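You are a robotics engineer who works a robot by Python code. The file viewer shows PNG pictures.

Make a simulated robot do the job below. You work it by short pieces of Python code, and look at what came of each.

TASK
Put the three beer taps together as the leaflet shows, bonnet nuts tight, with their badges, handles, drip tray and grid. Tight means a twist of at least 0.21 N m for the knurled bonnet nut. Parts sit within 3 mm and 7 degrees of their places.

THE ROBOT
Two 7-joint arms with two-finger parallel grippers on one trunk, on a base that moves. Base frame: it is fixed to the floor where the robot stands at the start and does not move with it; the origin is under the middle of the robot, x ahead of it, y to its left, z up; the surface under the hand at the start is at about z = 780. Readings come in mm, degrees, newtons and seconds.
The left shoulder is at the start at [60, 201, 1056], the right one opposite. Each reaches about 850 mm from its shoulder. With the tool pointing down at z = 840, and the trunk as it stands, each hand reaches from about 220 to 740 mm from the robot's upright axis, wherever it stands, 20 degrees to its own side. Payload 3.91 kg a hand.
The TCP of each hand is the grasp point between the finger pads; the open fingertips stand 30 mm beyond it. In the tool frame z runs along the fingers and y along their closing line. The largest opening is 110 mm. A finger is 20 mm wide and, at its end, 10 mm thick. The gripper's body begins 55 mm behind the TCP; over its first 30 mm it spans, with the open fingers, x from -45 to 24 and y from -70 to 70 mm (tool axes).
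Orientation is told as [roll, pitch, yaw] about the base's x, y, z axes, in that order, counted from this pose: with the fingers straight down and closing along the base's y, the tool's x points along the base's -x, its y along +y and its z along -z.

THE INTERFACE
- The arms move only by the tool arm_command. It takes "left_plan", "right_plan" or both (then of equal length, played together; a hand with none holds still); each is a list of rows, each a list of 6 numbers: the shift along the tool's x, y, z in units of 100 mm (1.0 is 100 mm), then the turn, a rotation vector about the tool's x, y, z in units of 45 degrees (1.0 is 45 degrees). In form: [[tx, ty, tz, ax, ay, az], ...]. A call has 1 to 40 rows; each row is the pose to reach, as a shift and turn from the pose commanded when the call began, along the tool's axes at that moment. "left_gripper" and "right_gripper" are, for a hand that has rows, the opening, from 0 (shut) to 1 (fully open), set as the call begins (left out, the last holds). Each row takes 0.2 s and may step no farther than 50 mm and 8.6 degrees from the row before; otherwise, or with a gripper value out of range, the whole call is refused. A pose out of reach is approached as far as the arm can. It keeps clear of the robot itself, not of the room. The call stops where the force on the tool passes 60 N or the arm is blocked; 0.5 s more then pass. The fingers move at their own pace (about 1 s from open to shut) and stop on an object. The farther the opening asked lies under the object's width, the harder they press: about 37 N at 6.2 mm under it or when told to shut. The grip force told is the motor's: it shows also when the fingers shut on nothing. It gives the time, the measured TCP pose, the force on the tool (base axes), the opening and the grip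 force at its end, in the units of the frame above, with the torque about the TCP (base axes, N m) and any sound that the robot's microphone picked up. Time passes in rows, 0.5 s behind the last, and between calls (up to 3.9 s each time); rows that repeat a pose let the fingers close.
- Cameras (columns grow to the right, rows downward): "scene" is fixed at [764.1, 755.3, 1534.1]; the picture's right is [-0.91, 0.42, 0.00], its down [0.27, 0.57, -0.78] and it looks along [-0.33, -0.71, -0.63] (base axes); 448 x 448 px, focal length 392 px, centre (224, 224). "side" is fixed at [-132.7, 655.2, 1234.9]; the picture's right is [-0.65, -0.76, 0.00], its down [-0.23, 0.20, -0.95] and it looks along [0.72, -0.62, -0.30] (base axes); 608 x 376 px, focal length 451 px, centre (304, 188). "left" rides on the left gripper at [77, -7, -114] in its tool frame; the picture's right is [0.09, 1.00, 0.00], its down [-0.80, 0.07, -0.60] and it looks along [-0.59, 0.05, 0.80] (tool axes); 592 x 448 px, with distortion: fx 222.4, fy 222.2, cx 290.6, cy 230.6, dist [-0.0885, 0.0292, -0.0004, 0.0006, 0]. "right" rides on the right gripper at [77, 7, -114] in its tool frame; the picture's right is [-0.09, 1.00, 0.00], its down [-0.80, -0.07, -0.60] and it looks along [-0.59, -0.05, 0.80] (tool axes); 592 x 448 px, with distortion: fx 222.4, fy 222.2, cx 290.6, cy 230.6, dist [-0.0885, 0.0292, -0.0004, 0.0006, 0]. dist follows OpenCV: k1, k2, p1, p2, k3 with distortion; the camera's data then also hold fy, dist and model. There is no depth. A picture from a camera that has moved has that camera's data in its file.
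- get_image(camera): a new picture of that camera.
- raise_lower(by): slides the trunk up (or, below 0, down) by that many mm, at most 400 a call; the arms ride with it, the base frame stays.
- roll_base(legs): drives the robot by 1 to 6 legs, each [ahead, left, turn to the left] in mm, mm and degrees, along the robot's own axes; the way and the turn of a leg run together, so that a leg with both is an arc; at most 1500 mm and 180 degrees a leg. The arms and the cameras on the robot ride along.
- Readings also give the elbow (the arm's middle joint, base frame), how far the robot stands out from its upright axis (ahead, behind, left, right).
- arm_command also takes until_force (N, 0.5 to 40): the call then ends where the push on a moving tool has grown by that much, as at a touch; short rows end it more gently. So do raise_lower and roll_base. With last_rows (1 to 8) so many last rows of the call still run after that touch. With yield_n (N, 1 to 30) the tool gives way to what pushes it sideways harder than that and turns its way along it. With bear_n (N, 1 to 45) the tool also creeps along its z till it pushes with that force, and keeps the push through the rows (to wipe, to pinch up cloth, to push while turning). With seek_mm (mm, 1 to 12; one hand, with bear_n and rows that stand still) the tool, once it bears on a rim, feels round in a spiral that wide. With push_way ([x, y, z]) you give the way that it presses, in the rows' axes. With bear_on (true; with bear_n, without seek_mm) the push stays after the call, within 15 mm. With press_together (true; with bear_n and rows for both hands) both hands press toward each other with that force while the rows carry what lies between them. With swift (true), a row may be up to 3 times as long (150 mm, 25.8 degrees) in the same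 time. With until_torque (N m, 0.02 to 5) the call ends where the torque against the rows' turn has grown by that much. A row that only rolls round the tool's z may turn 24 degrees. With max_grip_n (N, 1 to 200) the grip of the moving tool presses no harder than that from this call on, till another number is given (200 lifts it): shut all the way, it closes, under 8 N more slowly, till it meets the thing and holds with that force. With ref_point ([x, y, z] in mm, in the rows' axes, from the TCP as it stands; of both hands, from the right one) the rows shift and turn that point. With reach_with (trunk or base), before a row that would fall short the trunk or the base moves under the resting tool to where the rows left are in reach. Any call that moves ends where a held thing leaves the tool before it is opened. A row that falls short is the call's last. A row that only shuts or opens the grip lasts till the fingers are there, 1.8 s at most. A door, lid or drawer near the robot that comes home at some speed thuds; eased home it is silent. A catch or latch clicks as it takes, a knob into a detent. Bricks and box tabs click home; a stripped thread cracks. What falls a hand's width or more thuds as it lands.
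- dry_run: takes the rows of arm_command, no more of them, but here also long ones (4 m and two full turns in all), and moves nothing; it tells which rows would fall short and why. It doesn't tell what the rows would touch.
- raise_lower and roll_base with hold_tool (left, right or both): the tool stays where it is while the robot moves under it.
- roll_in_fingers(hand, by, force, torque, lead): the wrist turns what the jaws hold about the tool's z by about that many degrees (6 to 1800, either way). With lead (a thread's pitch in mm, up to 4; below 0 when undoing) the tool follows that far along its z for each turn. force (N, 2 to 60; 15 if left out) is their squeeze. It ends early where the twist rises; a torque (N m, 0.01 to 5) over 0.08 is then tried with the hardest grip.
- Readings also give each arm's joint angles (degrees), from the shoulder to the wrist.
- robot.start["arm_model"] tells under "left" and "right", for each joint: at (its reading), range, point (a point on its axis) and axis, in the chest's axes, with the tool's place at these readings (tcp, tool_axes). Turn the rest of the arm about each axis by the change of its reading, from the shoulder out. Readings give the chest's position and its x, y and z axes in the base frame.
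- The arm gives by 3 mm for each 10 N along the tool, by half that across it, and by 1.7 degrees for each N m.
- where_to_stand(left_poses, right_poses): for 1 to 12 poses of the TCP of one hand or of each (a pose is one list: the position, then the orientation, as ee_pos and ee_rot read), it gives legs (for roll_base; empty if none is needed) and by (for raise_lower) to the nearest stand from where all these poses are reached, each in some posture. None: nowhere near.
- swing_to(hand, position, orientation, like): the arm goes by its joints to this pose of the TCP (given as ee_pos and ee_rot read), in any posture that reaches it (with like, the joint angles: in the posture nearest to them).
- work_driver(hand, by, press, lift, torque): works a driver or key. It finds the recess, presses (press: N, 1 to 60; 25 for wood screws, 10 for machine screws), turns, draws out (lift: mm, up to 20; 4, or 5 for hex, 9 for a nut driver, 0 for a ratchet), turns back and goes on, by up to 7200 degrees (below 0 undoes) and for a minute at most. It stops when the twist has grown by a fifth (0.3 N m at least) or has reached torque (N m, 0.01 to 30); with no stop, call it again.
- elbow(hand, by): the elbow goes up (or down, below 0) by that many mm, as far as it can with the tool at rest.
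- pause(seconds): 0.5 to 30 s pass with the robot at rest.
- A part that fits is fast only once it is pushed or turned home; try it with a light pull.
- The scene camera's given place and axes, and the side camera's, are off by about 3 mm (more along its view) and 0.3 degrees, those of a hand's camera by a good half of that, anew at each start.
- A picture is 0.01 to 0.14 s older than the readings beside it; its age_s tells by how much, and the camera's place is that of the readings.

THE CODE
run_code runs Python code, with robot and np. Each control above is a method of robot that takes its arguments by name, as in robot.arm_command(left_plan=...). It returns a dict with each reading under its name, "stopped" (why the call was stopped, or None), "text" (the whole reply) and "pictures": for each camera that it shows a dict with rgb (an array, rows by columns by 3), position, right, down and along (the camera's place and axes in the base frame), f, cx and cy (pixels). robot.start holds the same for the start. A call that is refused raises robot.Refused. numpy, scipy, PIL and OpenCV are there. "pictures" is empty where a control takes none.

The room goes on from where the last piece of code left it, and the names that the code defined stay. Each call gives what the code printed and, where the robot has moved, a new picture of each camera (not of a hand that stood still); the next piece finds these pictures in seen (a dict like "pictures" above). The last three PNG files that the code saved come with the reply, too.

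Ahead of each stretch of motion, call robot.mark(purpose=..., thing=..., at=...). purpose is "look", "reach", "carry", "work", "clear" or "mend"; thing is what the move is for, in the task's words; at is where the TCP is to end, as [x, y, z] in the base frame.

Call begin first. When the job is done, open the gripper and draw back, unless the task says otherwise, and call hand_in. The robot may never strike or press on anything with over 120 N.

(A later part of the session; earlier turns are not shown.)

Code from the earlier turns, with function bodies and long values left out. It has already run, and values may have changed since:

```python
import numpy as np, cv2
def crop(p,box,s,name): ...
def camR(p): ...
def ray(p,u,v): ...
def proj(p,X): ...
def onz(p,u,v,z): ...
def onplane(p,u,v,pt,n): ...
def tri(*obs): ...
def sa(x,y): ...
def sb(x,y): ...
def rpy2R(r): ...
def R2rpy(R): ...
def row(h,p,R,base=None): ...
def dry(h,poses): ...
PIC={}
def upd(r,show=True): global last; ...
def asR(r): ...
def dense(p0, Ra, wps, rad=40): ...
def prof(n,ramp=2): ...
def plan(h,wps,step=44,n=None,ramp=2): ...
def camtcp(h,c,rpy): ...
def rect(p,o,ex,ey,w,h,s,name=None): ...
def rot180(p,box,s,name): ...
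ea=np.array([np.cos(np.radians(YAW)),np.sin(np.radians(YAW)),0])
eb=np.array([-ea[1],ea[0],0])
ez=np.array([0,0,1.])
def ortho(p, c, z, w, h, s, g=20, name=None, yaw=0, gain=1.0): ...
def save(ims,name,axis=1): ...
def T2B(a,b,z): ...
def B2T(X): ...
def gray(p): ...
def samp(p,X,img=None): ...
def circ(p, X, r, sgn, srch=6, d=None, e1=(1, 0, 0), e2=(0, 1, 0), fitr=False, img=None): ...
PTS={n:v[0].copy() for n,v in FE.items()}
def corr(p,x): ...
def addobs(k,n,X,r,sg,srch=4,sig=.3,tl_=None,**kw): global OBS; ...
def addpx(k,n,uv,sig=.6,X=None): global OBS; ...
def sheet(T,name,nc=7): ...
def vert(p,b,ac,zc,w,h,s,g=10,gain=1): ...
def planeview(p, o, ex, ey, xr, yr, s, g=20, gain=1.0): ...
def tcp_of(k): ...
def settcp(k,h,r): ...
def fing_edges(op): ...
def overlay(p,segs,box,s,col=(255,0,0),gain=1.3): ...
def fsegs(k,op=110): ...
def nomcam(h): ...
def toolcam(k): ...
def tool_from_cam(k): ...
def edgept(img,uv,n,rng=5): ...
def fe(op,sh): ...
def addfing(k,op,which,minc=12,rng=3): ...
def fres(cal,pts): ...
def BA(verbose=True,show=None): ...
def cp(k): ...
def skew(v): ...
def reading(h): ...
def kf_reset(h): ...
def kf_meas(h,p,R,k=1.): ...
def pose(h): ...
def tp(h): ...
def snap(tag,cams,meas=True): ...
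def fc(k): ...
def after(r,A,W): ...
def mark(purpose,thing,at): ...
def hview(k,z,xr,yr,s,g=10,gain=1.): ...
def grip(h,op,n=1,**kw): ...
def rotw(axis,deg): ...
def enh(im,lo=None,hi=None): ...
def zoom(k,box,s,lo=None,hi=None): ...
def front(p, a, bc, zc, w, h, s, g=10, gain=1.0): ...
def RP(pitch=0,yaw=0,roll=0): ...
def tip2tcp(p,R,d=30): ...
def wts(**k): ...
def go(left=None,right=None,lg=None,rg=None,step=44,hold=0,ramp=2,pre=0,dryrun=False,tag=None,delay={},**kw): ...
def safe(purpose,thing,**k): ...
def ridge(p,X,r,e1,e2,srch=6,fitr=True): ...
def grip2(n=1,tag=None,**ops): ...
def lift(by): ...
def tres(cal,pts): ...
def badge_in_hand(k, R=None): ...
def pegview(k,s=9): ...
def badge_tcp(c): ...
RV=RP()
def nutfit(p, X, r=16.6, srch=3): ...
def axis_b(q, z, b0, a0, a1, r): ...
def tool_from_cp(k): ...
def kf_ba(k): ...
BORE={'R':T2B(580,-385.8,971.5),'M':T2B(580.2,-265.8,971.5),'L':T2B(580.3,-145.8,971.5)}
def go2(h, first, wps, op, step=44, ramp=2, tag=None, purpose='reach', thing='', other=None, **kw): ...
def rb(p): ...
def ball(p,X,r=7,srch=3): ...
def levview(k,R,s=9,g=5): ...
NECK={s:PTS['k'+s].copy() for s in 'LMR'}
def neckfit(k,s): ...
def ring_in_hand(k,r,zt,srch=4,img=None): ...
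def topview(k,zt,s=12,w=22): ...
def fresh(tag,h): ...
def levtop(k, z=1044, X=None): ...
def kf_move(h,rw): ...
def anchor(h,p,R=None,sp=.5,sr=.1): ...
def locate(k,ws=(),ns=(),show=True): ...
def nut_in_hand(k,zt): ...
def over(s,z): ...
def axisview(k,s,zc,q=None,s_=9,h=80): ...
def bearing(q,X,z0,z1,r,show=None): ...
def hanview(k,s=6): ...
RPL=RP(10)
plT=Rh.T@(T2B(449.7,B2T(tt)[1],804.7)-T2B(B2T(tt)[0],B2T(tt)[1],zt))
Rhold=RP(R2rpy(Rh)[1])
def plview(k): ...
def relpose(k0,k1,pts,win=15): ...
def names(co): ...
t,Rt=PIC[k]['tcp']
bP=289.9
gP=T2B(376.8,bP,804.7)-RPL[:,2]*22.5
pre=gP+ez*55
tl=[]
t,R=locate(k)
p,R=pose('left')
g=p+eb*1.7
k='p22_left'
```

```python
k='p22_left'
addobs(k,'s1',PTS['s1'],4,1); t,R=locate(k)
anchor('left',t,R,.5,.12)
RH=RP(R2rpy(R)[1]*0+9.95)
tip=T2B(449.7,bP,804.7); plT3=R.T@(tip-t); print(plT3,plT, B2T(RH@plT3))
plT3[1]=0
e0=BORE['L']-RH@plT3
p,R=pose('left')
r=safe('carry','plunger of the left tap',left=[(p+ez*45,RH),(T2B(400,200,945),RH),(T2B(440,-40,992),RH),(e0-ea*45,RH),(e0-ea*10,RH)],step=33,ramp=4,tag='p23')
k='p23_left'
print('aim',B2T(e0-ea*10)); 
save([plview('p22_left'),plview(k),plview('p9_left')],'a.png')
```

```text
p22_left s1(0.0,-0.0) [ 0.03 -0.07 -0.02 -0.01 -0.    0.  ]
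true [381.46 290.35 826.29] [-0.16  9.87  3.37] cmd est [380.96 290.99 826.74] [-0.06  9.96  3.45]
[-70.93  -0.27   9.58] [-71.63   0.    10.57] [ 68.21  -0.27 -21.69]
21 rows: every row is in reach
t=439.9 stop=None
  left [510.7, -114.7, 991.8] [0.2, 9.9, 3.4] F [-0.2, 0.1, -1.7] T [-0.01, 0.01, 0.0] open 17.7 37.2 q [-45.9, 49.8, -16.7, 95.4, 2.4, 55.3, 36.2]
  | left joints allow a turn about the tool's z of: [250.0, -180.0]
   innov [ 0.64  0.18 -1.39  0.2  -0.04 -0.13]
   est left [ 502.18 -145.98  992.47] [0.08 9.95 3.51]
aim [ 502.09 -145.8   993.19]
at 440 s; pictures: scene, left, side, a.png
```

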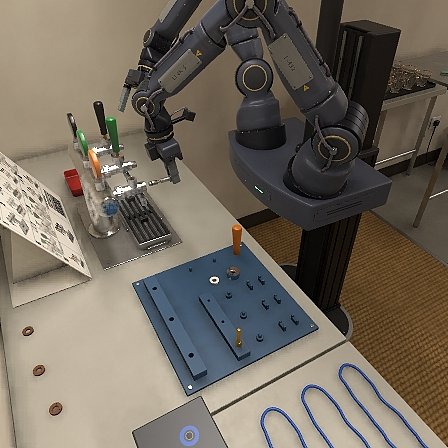

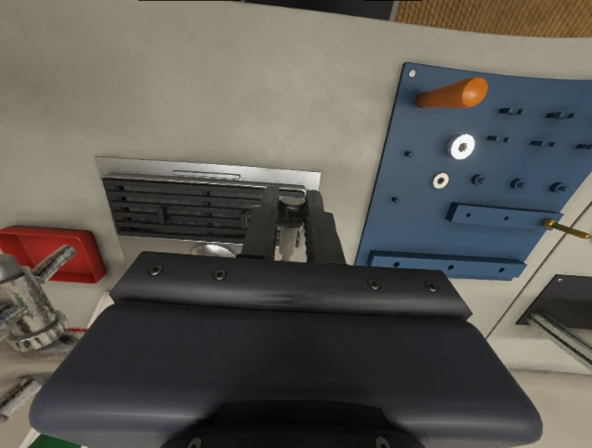

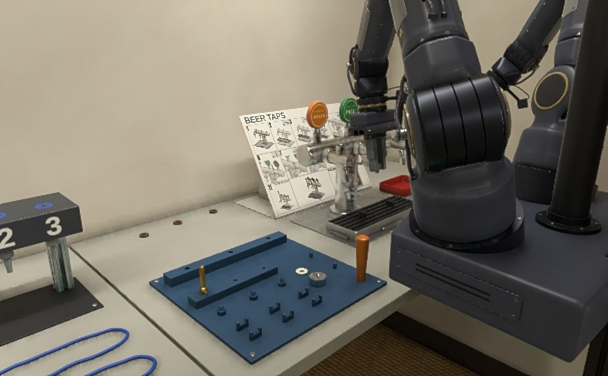

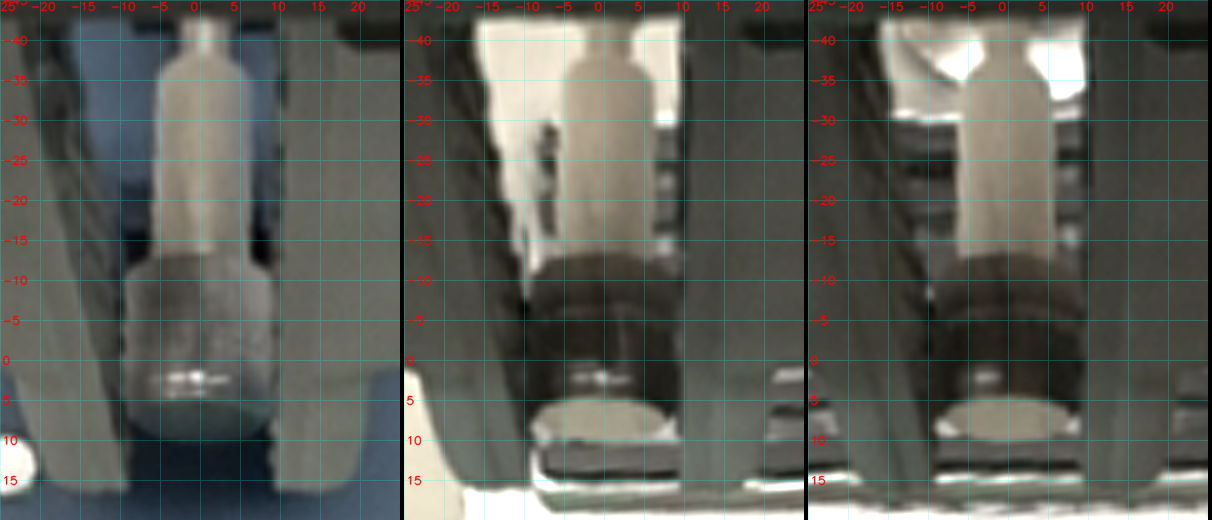

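```python
k='p23_left'
addobs(k,'s2',PTS['s2'],4,1); t,R=locate(k,['w3'],['n3'])
t9,R9=tool_from_cp('p9_left'); print('p9',B2T(t9),R2rpy(R9))
snap('p23',['scene','side'])
save([zoom('p23_scene',(105,160,195,210),9)],'a.png')
```

```text
p23_left s2(-0.1,0.2) w3(0.1,-0.1) n3(0.1,0.0) [ 0.03  0.26  0.21  0.09  0.   -0.01]
true [ 501.77 -145.78  993.91] [0.21 9.83 3.52] cmd est [ 501.93 -145.96  992.76] [0.07 9.93 3.49]
p9 [ 498.29 -266.65  996.09] [0.25 9.83 3.35]
at 440 s; pictures: a.png
```

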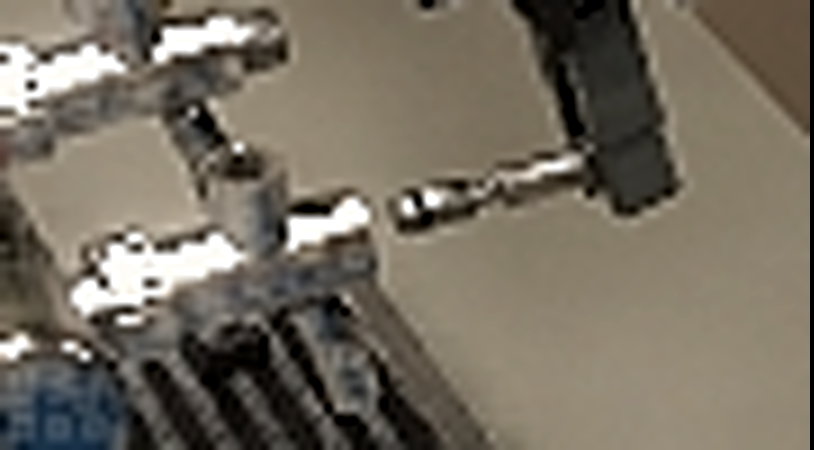

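```python
anchor('left',(t+pose('left')[0])/2*0+t-ez*0.3,R,.5,.12)
RH2=RP(9.9,0.7)
e0=T2B(580.3-68.6,-145.8,971.5+22.3)
mark('carry','plunger of the left tap',e0+ea*59)
r=go(left=[(e0-ea*5,RH2),(e0+ea*63,RH2)],step=5,ramp=2,until_force=10,tag='p24')
k='p24_left'
print(tp('left'))
save([plview('p23_left'),plview(k),plview('p10_left')],'a.png')
```

```text
t=443.7 stop=None
  left [579.8, -110.4, 992.0] [0.2, 10.5, 4.2] F [-8.7, -1.1, 0.3] T [-0.02, 0.12, -0.06] open 17.7 37.4 q [-39.1, 56.2, -16.7, 80.3, 2.1, 63.4, 31.9]
  | left joints allow a turn about the tool's z of: [240.0, -170.0]
   est left [ 574.7 -145.8  993.8] [-0.   9.9  4.2]
(array([ 574.7, -145.8,  993.8]), array([-0. ,  9.9,  4.2]))
at 444 s; pictures: scene, left, side, a.png
```

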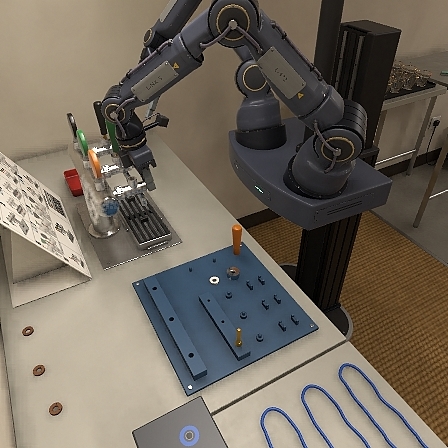

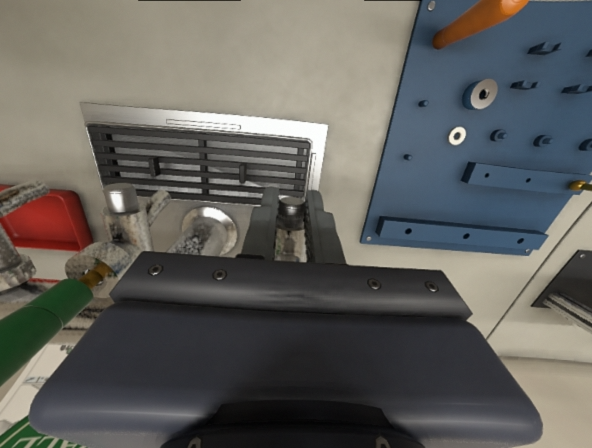

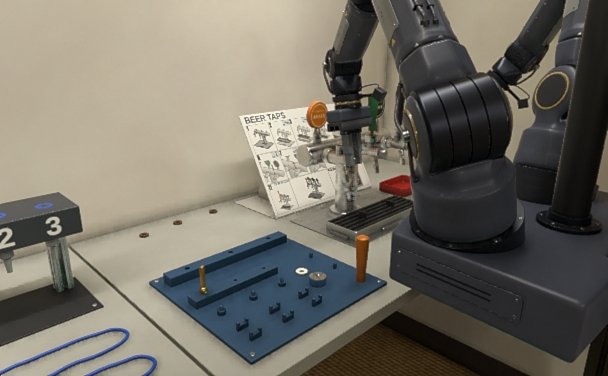

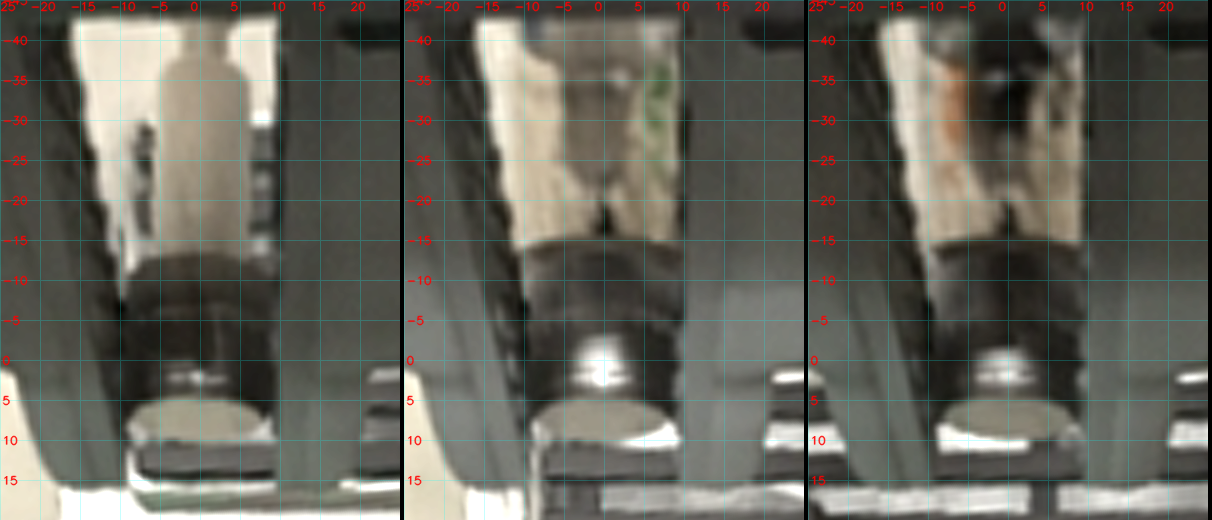

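```python
p,R=pose('left')
RLv=RP(-10)
v3=B2T(PTS['v3']); print(v3)
gV=T2B(550.1,289.3,846)-RLv[:,2]*15
pre=gV+ez*52
r=go2('left',[(p-ea*1.5,R),(p-ea*2.3,R),(p-ea*3.5+ez*.3,R)],[(p-ea*34+ez*30,RP(8)),(T2B(530,20,1005),RP(0)),(T2B(543,230,960),RP(-8)),(pre+ez*26,RLv),(pre,RLv)],40,step=38,ramp=3,tag='v20',thing='brass lever of the left tap')
k='v20_left'
print(proj(cp(k),np.array([PTS[n] for n in('s1','s2','s3','n3','w3','v3')])))
c,uv,rr,tt=ball(fc(k),PTS['v3']); print(B2T(c),rr)
save([tt,front(fc(k),550.1,(270,310),(800,870),8) if False else planeview(fc(k),T2B(550.1,289.3,0),-eb,-ez,(-20,20),(-875,-795),8,5,1.3)],'a.png')
```

```text
[550.1  289.26 812.64]
20 rows every row is in reach
t=448.7 stop=None
  left [529.1, 323.6, 910.4] [-0.2, -9.7, 3.6] F [0.1, -0.9, 0.5] T [-0.02, -0.02, 0.01] open 39.8 0.0 q [16.9, 32.4, -18.2, 110.9, -7.4, 19.0, -22.6]
  | left joints allow a turn about the tool's z of: [200.0, -260.0]
   innov [ 0.29  1.42 -2.37 -0.22  0.29  0.07]
   est left [547.44 289.4  911.69] [-0.11 -9.91  3.52]
[[  436.29  -447.16]
 [-8538.37 -7459.69]
 [  303.45   228.43]
 [  -41.05   -63.68]
 [   59.05    68.47]
 [  291.99   149.96]]
[550.52 288.82 812.83] 7.57711297897081
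at 449 s; pictures: scene, left, side, a.png
```

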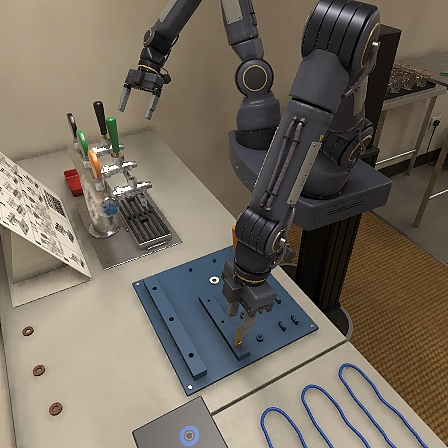

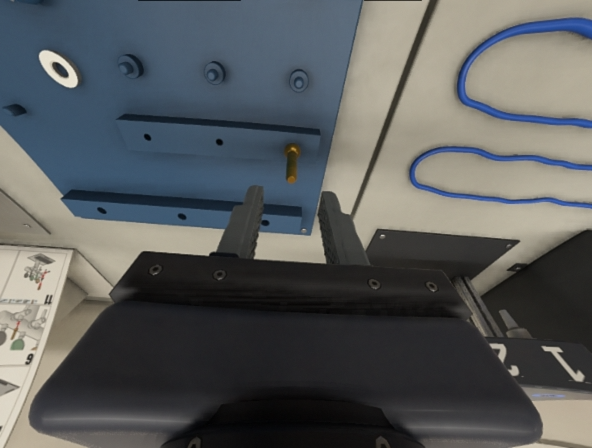

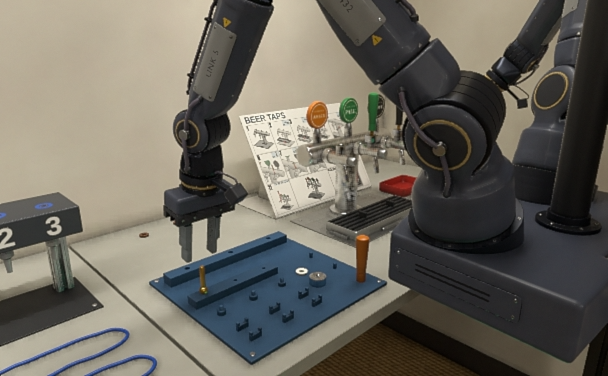

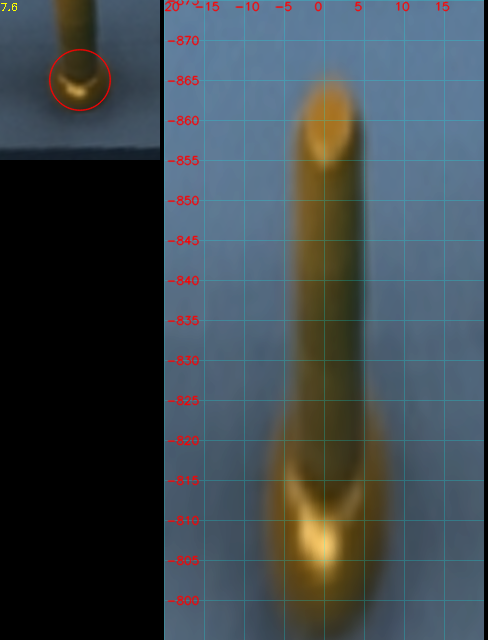

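```python
g=gV+0.3*ea-0.6*eb
r=safe('reach','brass lever of the left tap',left=[(g+ez*25,RLv),(g,RLv)],lg=26,step=16,ramp=3,tag='v21')
k='v21_left'
c,uv,rr,tt=ball(fc(k),PTS['v3']); t,R=PIC[k]['tcp']; print(B2T(c),rr,'ball from tcp',B2T(c-t))
save([tt,levview(k,R),levview('v6_left',PIC['v6_left']['tcp'][1]),levview('v7_left',PIC['v7_left']['tcp'][1])],'a.png')
```

```text
6 rows: every row is in reach
t=450.2 stop=None
  left [528.3, 321.4, 859.1] [0.3, -9.8, 3.6] F [0.3, -1.0, 1.3] T [0.0, 0.03, 0.0] open 25.6 0.0 q [20.0, 40.3, -16.9, 110.1, -7.0, 11.3, -22.9]
  | left joints allow a turn about the tool's z of: [200.0, -260.0]
   innov [-0.85 -0.2  -1.67  0.28  0.22  0.15]
   est left [547.5  288.72 860.6 ] [ 0.02 -9.96  3.53]
[550.62 289.62 813.01] 7.575231007774375 ball from tcp [  3.36   0.86 -47.68]
at 450 s; pictures: scene, left, side, a.png
```

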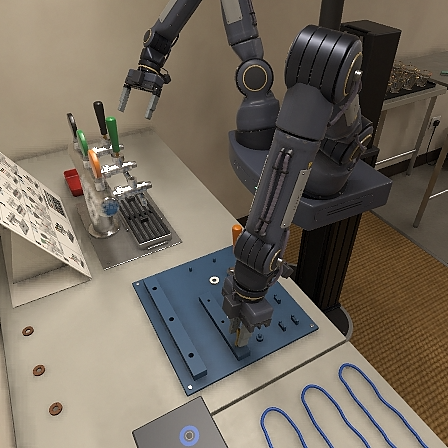

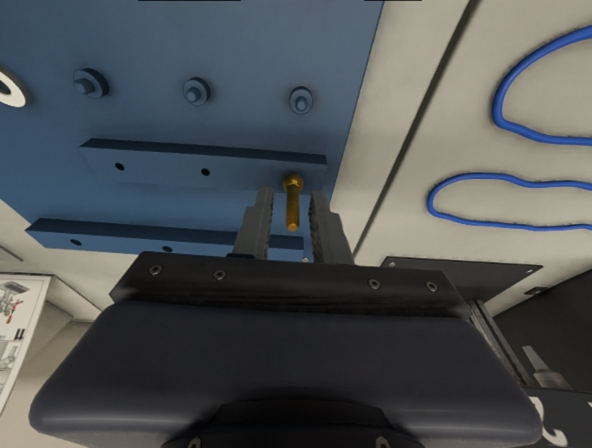

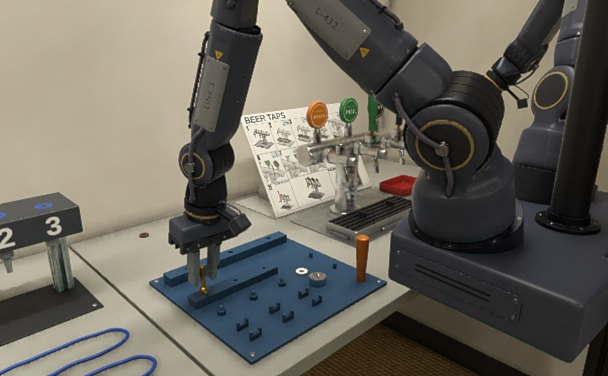

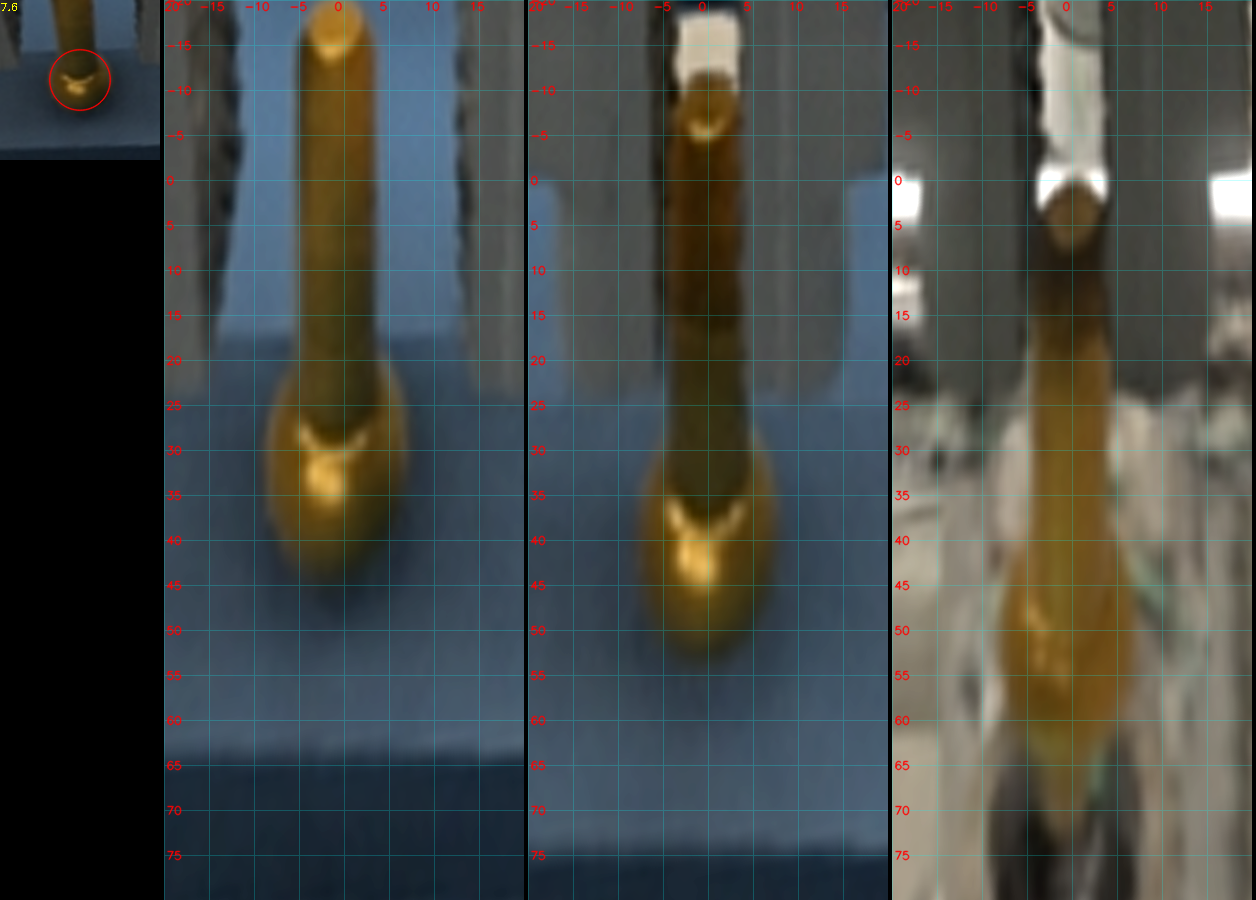

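```python
p,R=pose('left')
g=p+eb*0.7
mark('reach','brass lever of the left tap',g)
r=go(left=[(g,RLv)],lg=0,step=16,ramp=1,hold=4,tag='v22')
k='v22_left'
c,uv,rr,tt=ball(fc(k),PTS['v3']); t,R=PIC[k]['tcp']; print(B2T(c),rr,'ball from tcp',B2T(c-t), 'by landmark',B2T(PTS['v3']-t))
save([tt,levview('v21_left',R),levview(k,R)],'a.png')
```

```text
t=451.3 stop=None
  left [528.1, 321.9, 859.6] [0.1, -10.2, 3.6] F [0.5, 0.1, 0.9] T [-0.01, -0.01, 0.03] open 7.7 36.5 q [20.8, 40.0, -16.3, 110.3, -7.0, 11.0, -23.3]
  | left joints allow a turn about the tool's z of: [200.0, -260.0]
   innov [-0.46 -0.43 -1.09  0.11 -0.19  0.12]
   est left [547.18 289.43 860.58] [ -0.   -10.02   3.52]
[550.1  289.67 812.66] 7.37338943193032 ball from tcp [  3.07   0.25 -48.18] by landmark [  3.07  -0.15 -48.2 ]
at 451 s; pictures: scene, left, side, a.png
```

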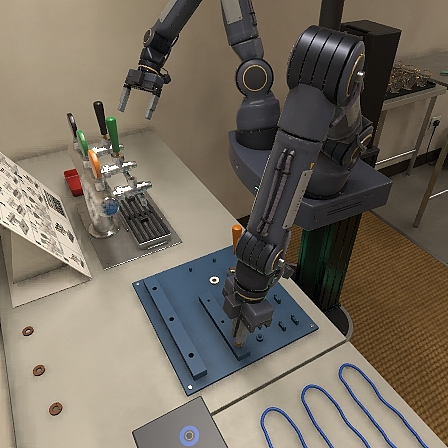

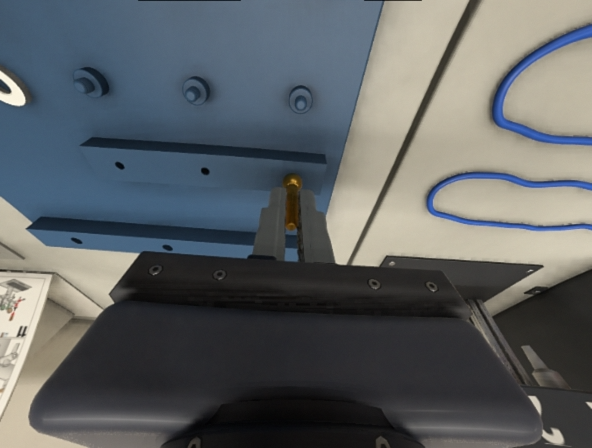

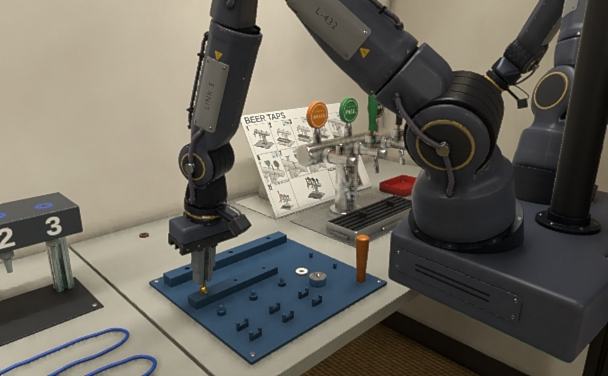

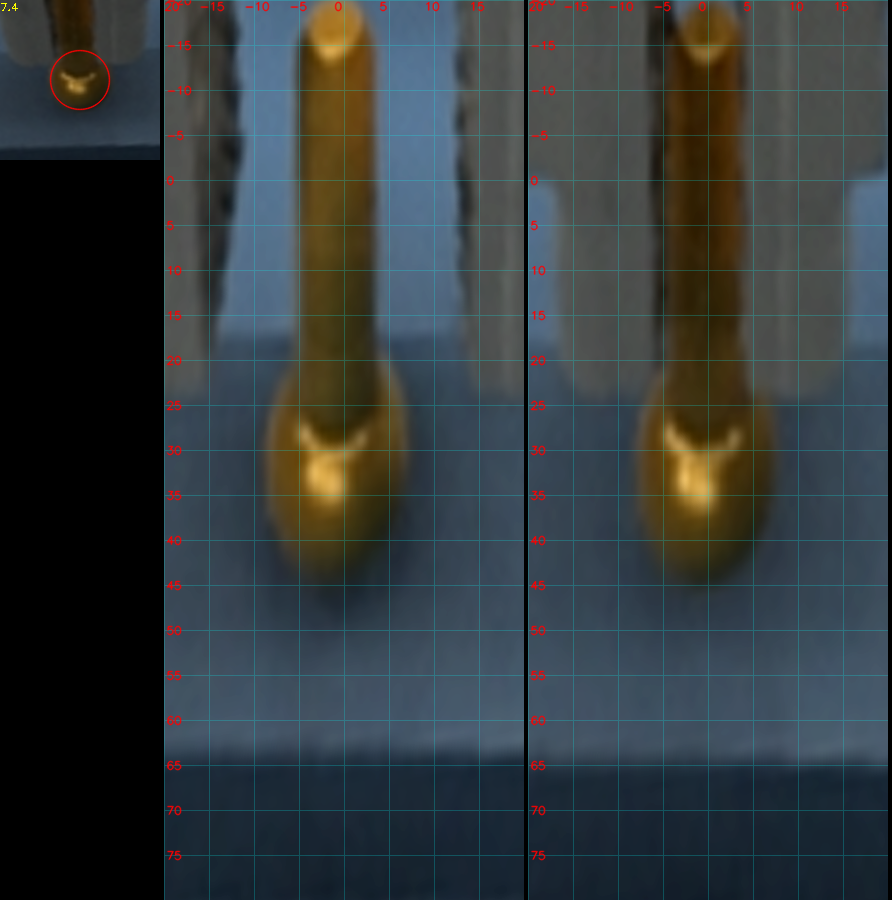

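```python
p,R=pose('left')
bo=T2B(3.07,0.1,-48.2)
hov=NECK['L']+ez*40-bo
r=safe('carry','brass lever of the left tap',left=[(p+ez*55,RLv),(T2B(565,150,1010),RLv),(T2B(600,-80,1112),RLv),(hov+ez*22,RLv),(hov,RLv)],step=32,ramp=4,tag='v23')
k='v23_left'
t,R=PIC[k]['tcp']
c,uv,rr,tt=ball(fc(k),t+bo); print('ball',B2T(c),rr,B2T(c-t)); print('neck',B2T(neckfit(k,'L')))
save([tt,levview('v22_left',PIC['v22_left']['tcp'][1]),levview(k,R),planeview(fc(k),NECK['L'],-eb,-ea,(-20,20),(-20,25),14,5,1.3)],'a.png')
```

```text
22 rows: every row is in reach
t=456.8 stop=None
  left [613.2, -109.7, 1089.9] [0.2, -10.2, 3.6] F [-0.3, 0.3, -0.1] T [0.0, -0.02, 0.01] open 7.7 36.5 q [-50.6, 45.1, -24.3, 83.2, -7.1, 56.8, 38.1]
  | left joints allow a turn about the tool's z of: [240.0, -180.0]
   innov [-2.41 -1.38  0.12  0.21 -0.19  0.14]
   est left [ 607.44 -145.89 1089.75] [  0.02 -10.04   3.49]
ball [ 610.54 -145.87 1042.03] 7.602468263224432 [  3.43   0.07 -47.95]
neck [ 611.25 -144.49 1001.58]
at 457 s; pictures: scene, left, side, a.png
```

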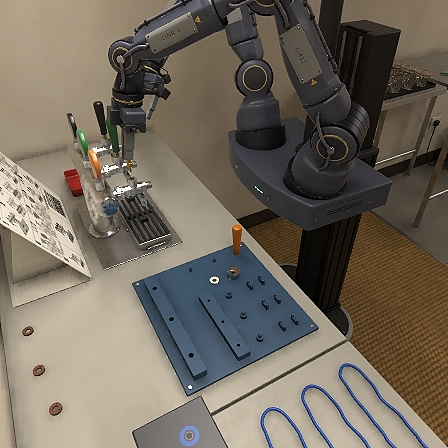

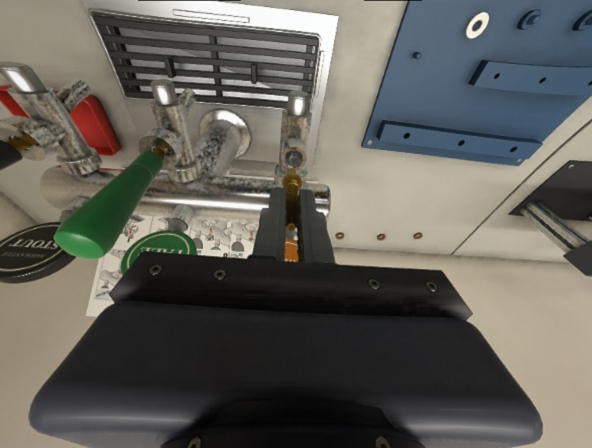

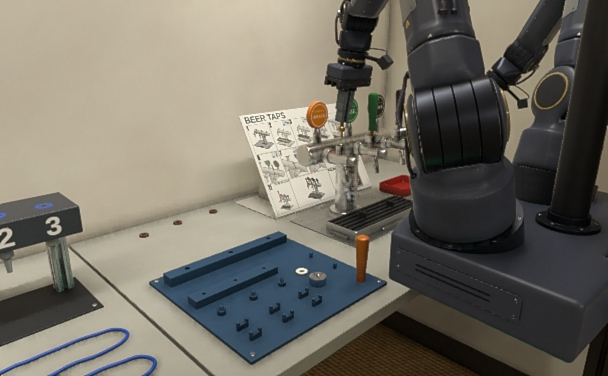

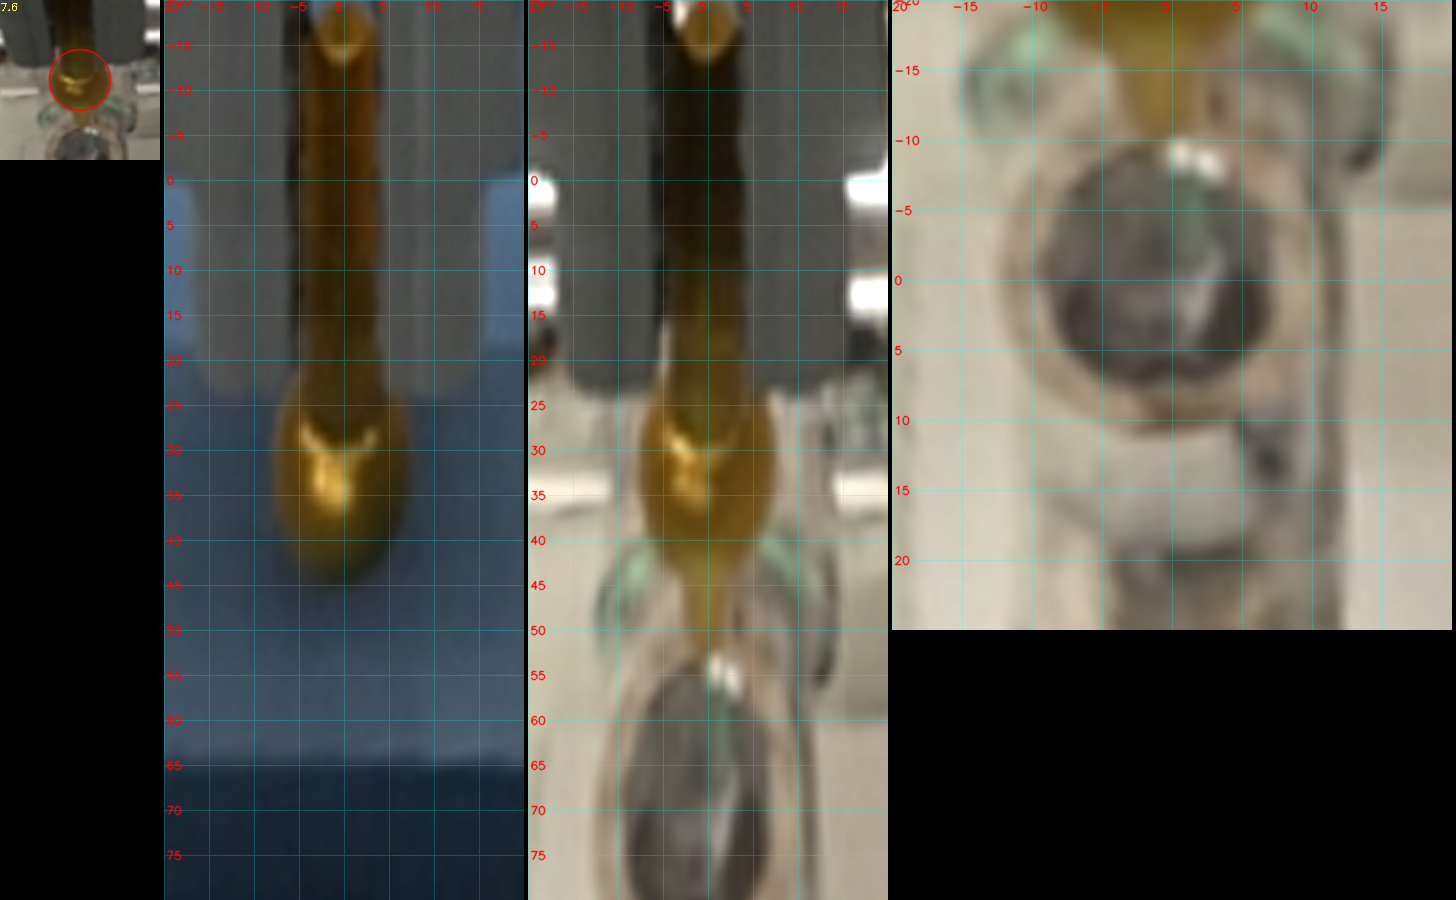

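```python
p,R=pose('left')
g=p+0.8*ea+1.1*eb; g1=g-ez*8; g2=g.copy(); g2[2]=1039
mark('carry','brass lever of the left tap',g2)
r=go(left=[(g1,RLv),(g2,RLv)],step=5,ramp=2,until_force=7,tag='v24')
k='v24_left'; t,R=PIC[k]['tcp']; print(tp('left'))
c,uv,rr,tt=ball(fc(k),t+bo); print('ball',B2T(c),rr,B2T(c-t))
save([levview('v23_left',R),levview(k,R),levview('v8_left',PIC['v8_left']['tcp'][1])],'a.png')
```

```text
t=459.9 stop=stopped in row 13 (left hand): the force on the tool changed by as much as was asked; the commanded pose now lies on the row's line, as far along as the tool got
  left [615.1, -107.8, 1043.2] [-0.4, -9.3, 3.5] F [-1.3, -1.5, 0.7] T [-0.08, 0.09, 0.05] open 7.7 37.5 q [-47.8, 48.7, -23.2, 85.9, -6.2, 50.5, 37.3]
  | left joints allow a turn about the tool's z of: [240.0, -180.0] | stopped in row 13 (left hand): the force on the tool changed by as much as was asked; the commanded pose now lies on the row's line, as far along as the tool got
   est left [ 607.37 -145.15 1043.2 ] [-0.4 -9.3  3.5]
(array([ 607.62, -145.19, 1044.22]), array([-0.35, -9.32,  3.47]))
ball [ 611.71 -145.52  996.69] 7.138557828370993 [  4.09  -0.33 -47.53]
at 460 s; pictures: scene, left, side, a.png
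```

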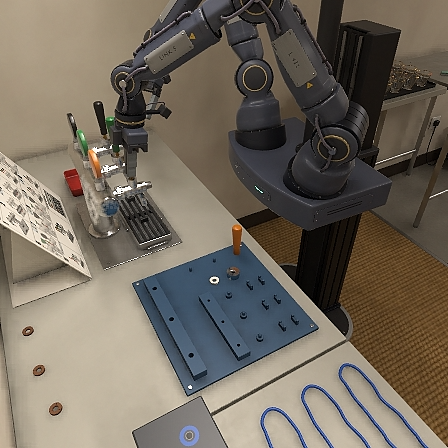

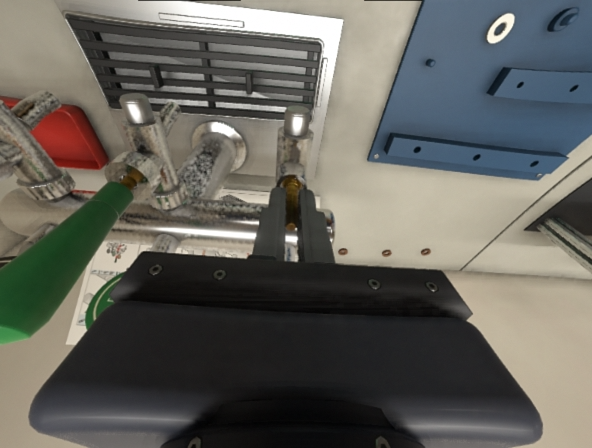

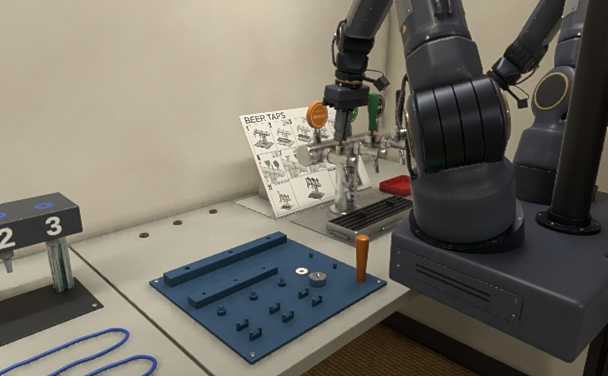

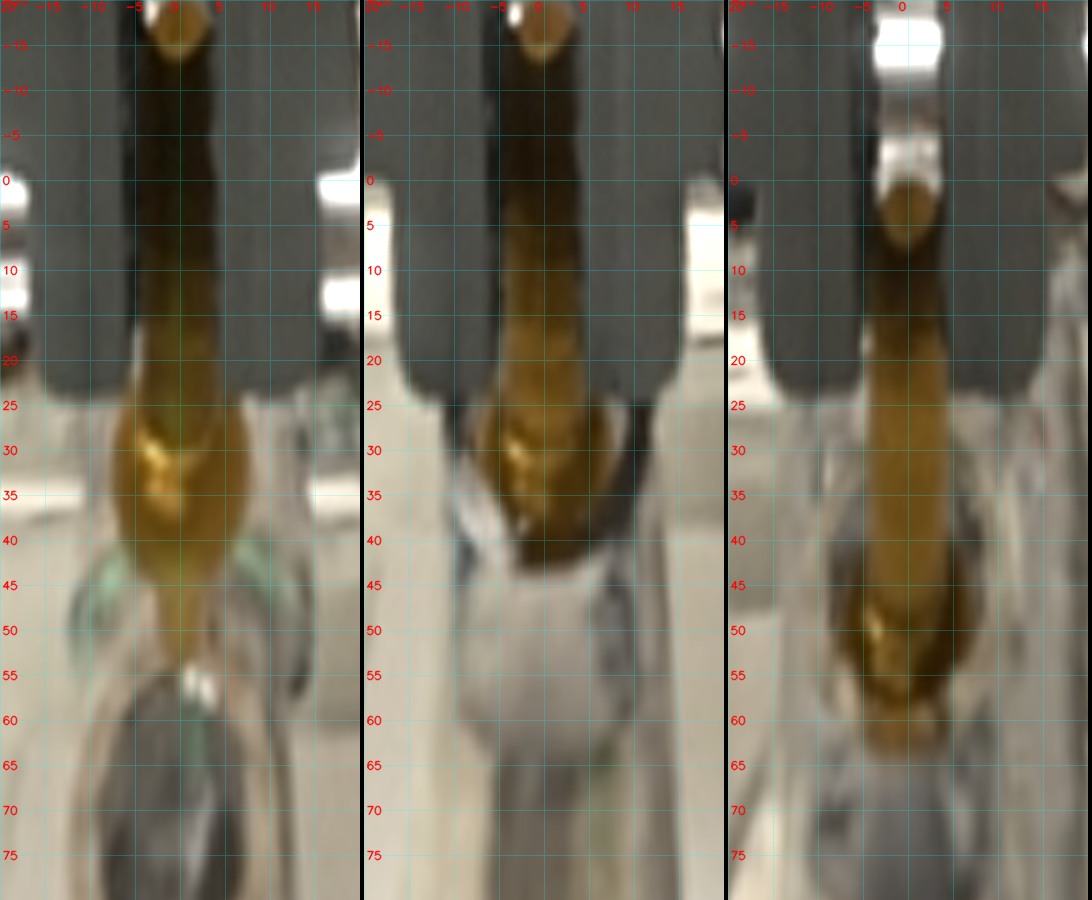

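```python
p,R=pose('left')
w3=PTS['w3']; print(B2T(w3))
pre=np.array([w3[0],w3[1],862.])
r=go2('left',[(p,R),(p,R),(p-ea*1.5+ez*1.5,R)],[(p-ea*35+ez*22,RLv),(T2B(530,-40,1030),RP(-5)),(T2B(508,70,945),RV),(pre+ez*32,RV),(pre,RV)],42,step=36,ramp=3,tag='w20',thing='white washer of the left tap')
k='w20_left'
print(proj(cp(k),np.array([PTS[n] for n in('s1','s2','s3','s4','n3','w3')])))
t,R=locate(k,['w3'],['n3'])
snap('w20',['scene','side'])
zt=(R.T@(PTS['w3']-t))[2]; print(zt,ring_in_hand(k,12.2,zt))
save([topview(k,zt),axisview('w20_side','L',1020,q=cp('w20_side'),s_=6),axisview('w20_scene','L',1020,q=cp('w20_scene'),s_=6),axisview('w7_scene','M',1020,q=cp('w7_scene'),s_=6),axisview('w7_side','M',1020,q=cp('w7_side'),s_=6)],'a.png')
```

```text
[503.26  88.42 793.69]
17 rows every row is in reach
t=464.2 stop=None
  left [502.6, 121.5, 861.5] [0.5, -0.5, 3.5] F [0.9, -0.4, 0.1] T [0.0, 0.01, -0.03] open 41.9 0.1 q [-17.4, 49.2, -24.1, 119.9, -11.1, 13.5, 15.1]
  | left joints allow a turn about the tool's z of: [240.0, -230.0]
  !! off plan left [ 5.68  2.52 -0.5 ]
   est left [509.08  90.59 861.5 ] [ 0.5 -0.5  3.5]
[[823.5  -87.04]
 [134.79 -98.9 ]
 [435.58 299.21]
 [212.98 289.73]
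 [303.48 107.09]
 [288.33 170.93]]
w20_left w3(-0.0,-0.0) n3(-0.1,-0.0) [-0.32 -0.19 -0.06 -0.03  0.03  0.02]
true [508.71  90.23 863.16] [ 0.46 -0.5   3.44] cmd est [508.99  90.62 862.39] [ 0.5  -0.51  3.47]
69.37377743482438 (array([ 6.13, -2.31, 69.37]), np.float64(11.877810936311619), np.float64(21.981912505552273))
at 464 s; pictures: scene, left, side, a.png
```

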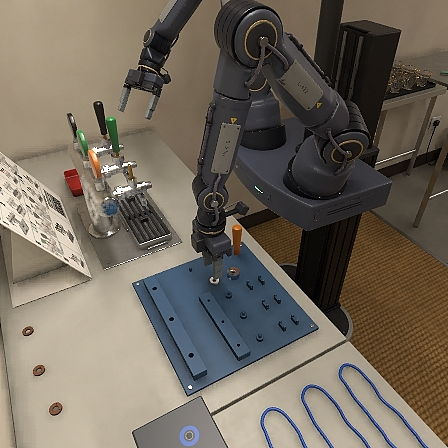

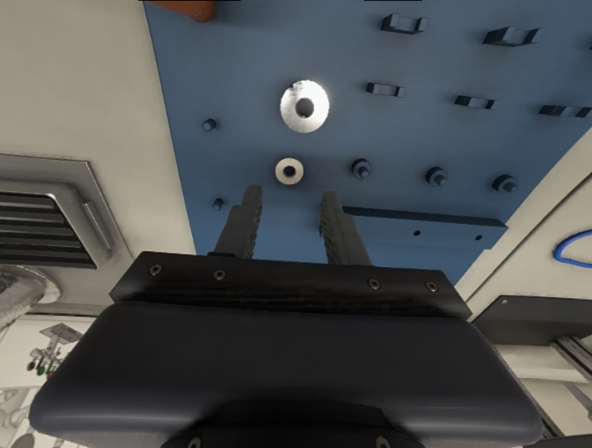

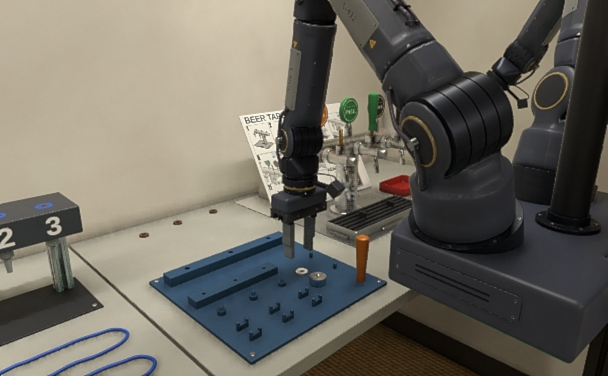

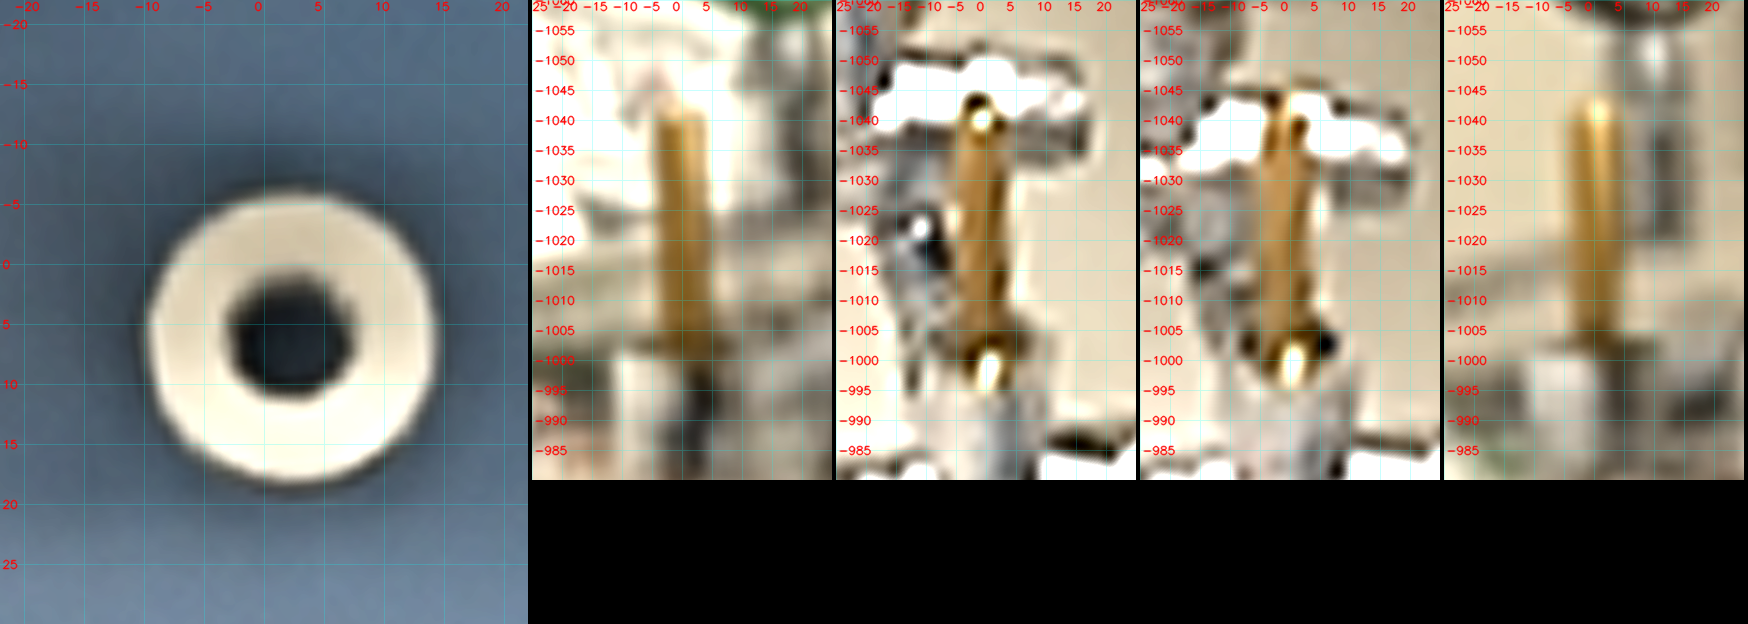

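```python
anchor('left',t,R,.4,.1)
g=np.array([w3[0],w3[1],819.6])
r=safe('reach','white washer of the left tap',left=[(g+ez*20,RV),(g,RV)],lg=38,step=13,ramp=3,tag='w21')
k='w21_left'
t,R=locate(k,['w3'],['n3'])
zt=(R.T@(PTS['w3']-t))[2]; print(zt,ring_in_hand(k,12.0,zt))
print(ring_in_hand('w9_left',12.0,25.3),ring_in_hand('w8_left',12.0,25.3))
save([topview(k,zt),topview('w8_left',25.3),topview('w9_left',25.3)],'a.png')
```

```text
6 rows: every row is in reach
t=465.8 stop=None
  left [494.5, 119.0, 818.6] [0.1, -0.2, 3.5] F [-0.3, -1.0, 0.0] T [0.03, 0.01, 0.0] open 37.8 0.1 q [-14.3, 56.8, -22.7, 118.7, -10.6, 7.0, 15.2]
  | left joints allow a turn about the tool's z of: [240.0, -230.0]
   innov [-2.42  0.02 -1.    0.11 -0.19  0.  ]
   est left [503.07  88.45 819.51] [ 0.02 -0.03  3.5 ]
w21_left w3(-0.0,0.1) n3(0.1,0.1) [ 0.22  0.63  0.13  0.06 -0.02 -0.01]
true [501.54  87.71 820.62] [ 0.17 -0.24  3.45] cmd est [502.9   88.37 819.57] [ 0.04 -0.05  3.49]
26.95722916845875 (array([-1.52,  0.48, 26.96]), np.float64(11.850168612623552), np.float64(12.81991270695236))
(array([ 0.39, -0.13, 25.3 ]), np.float64(11.686515207582243), np.float64(9.892616594070331)) (array([ 1.75,  0.36, 25.3 ]), np.float64(11.596045325581734), np.float64(15.788291885402694))
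at 466 s; pictures: scene, left, side, a.png
```

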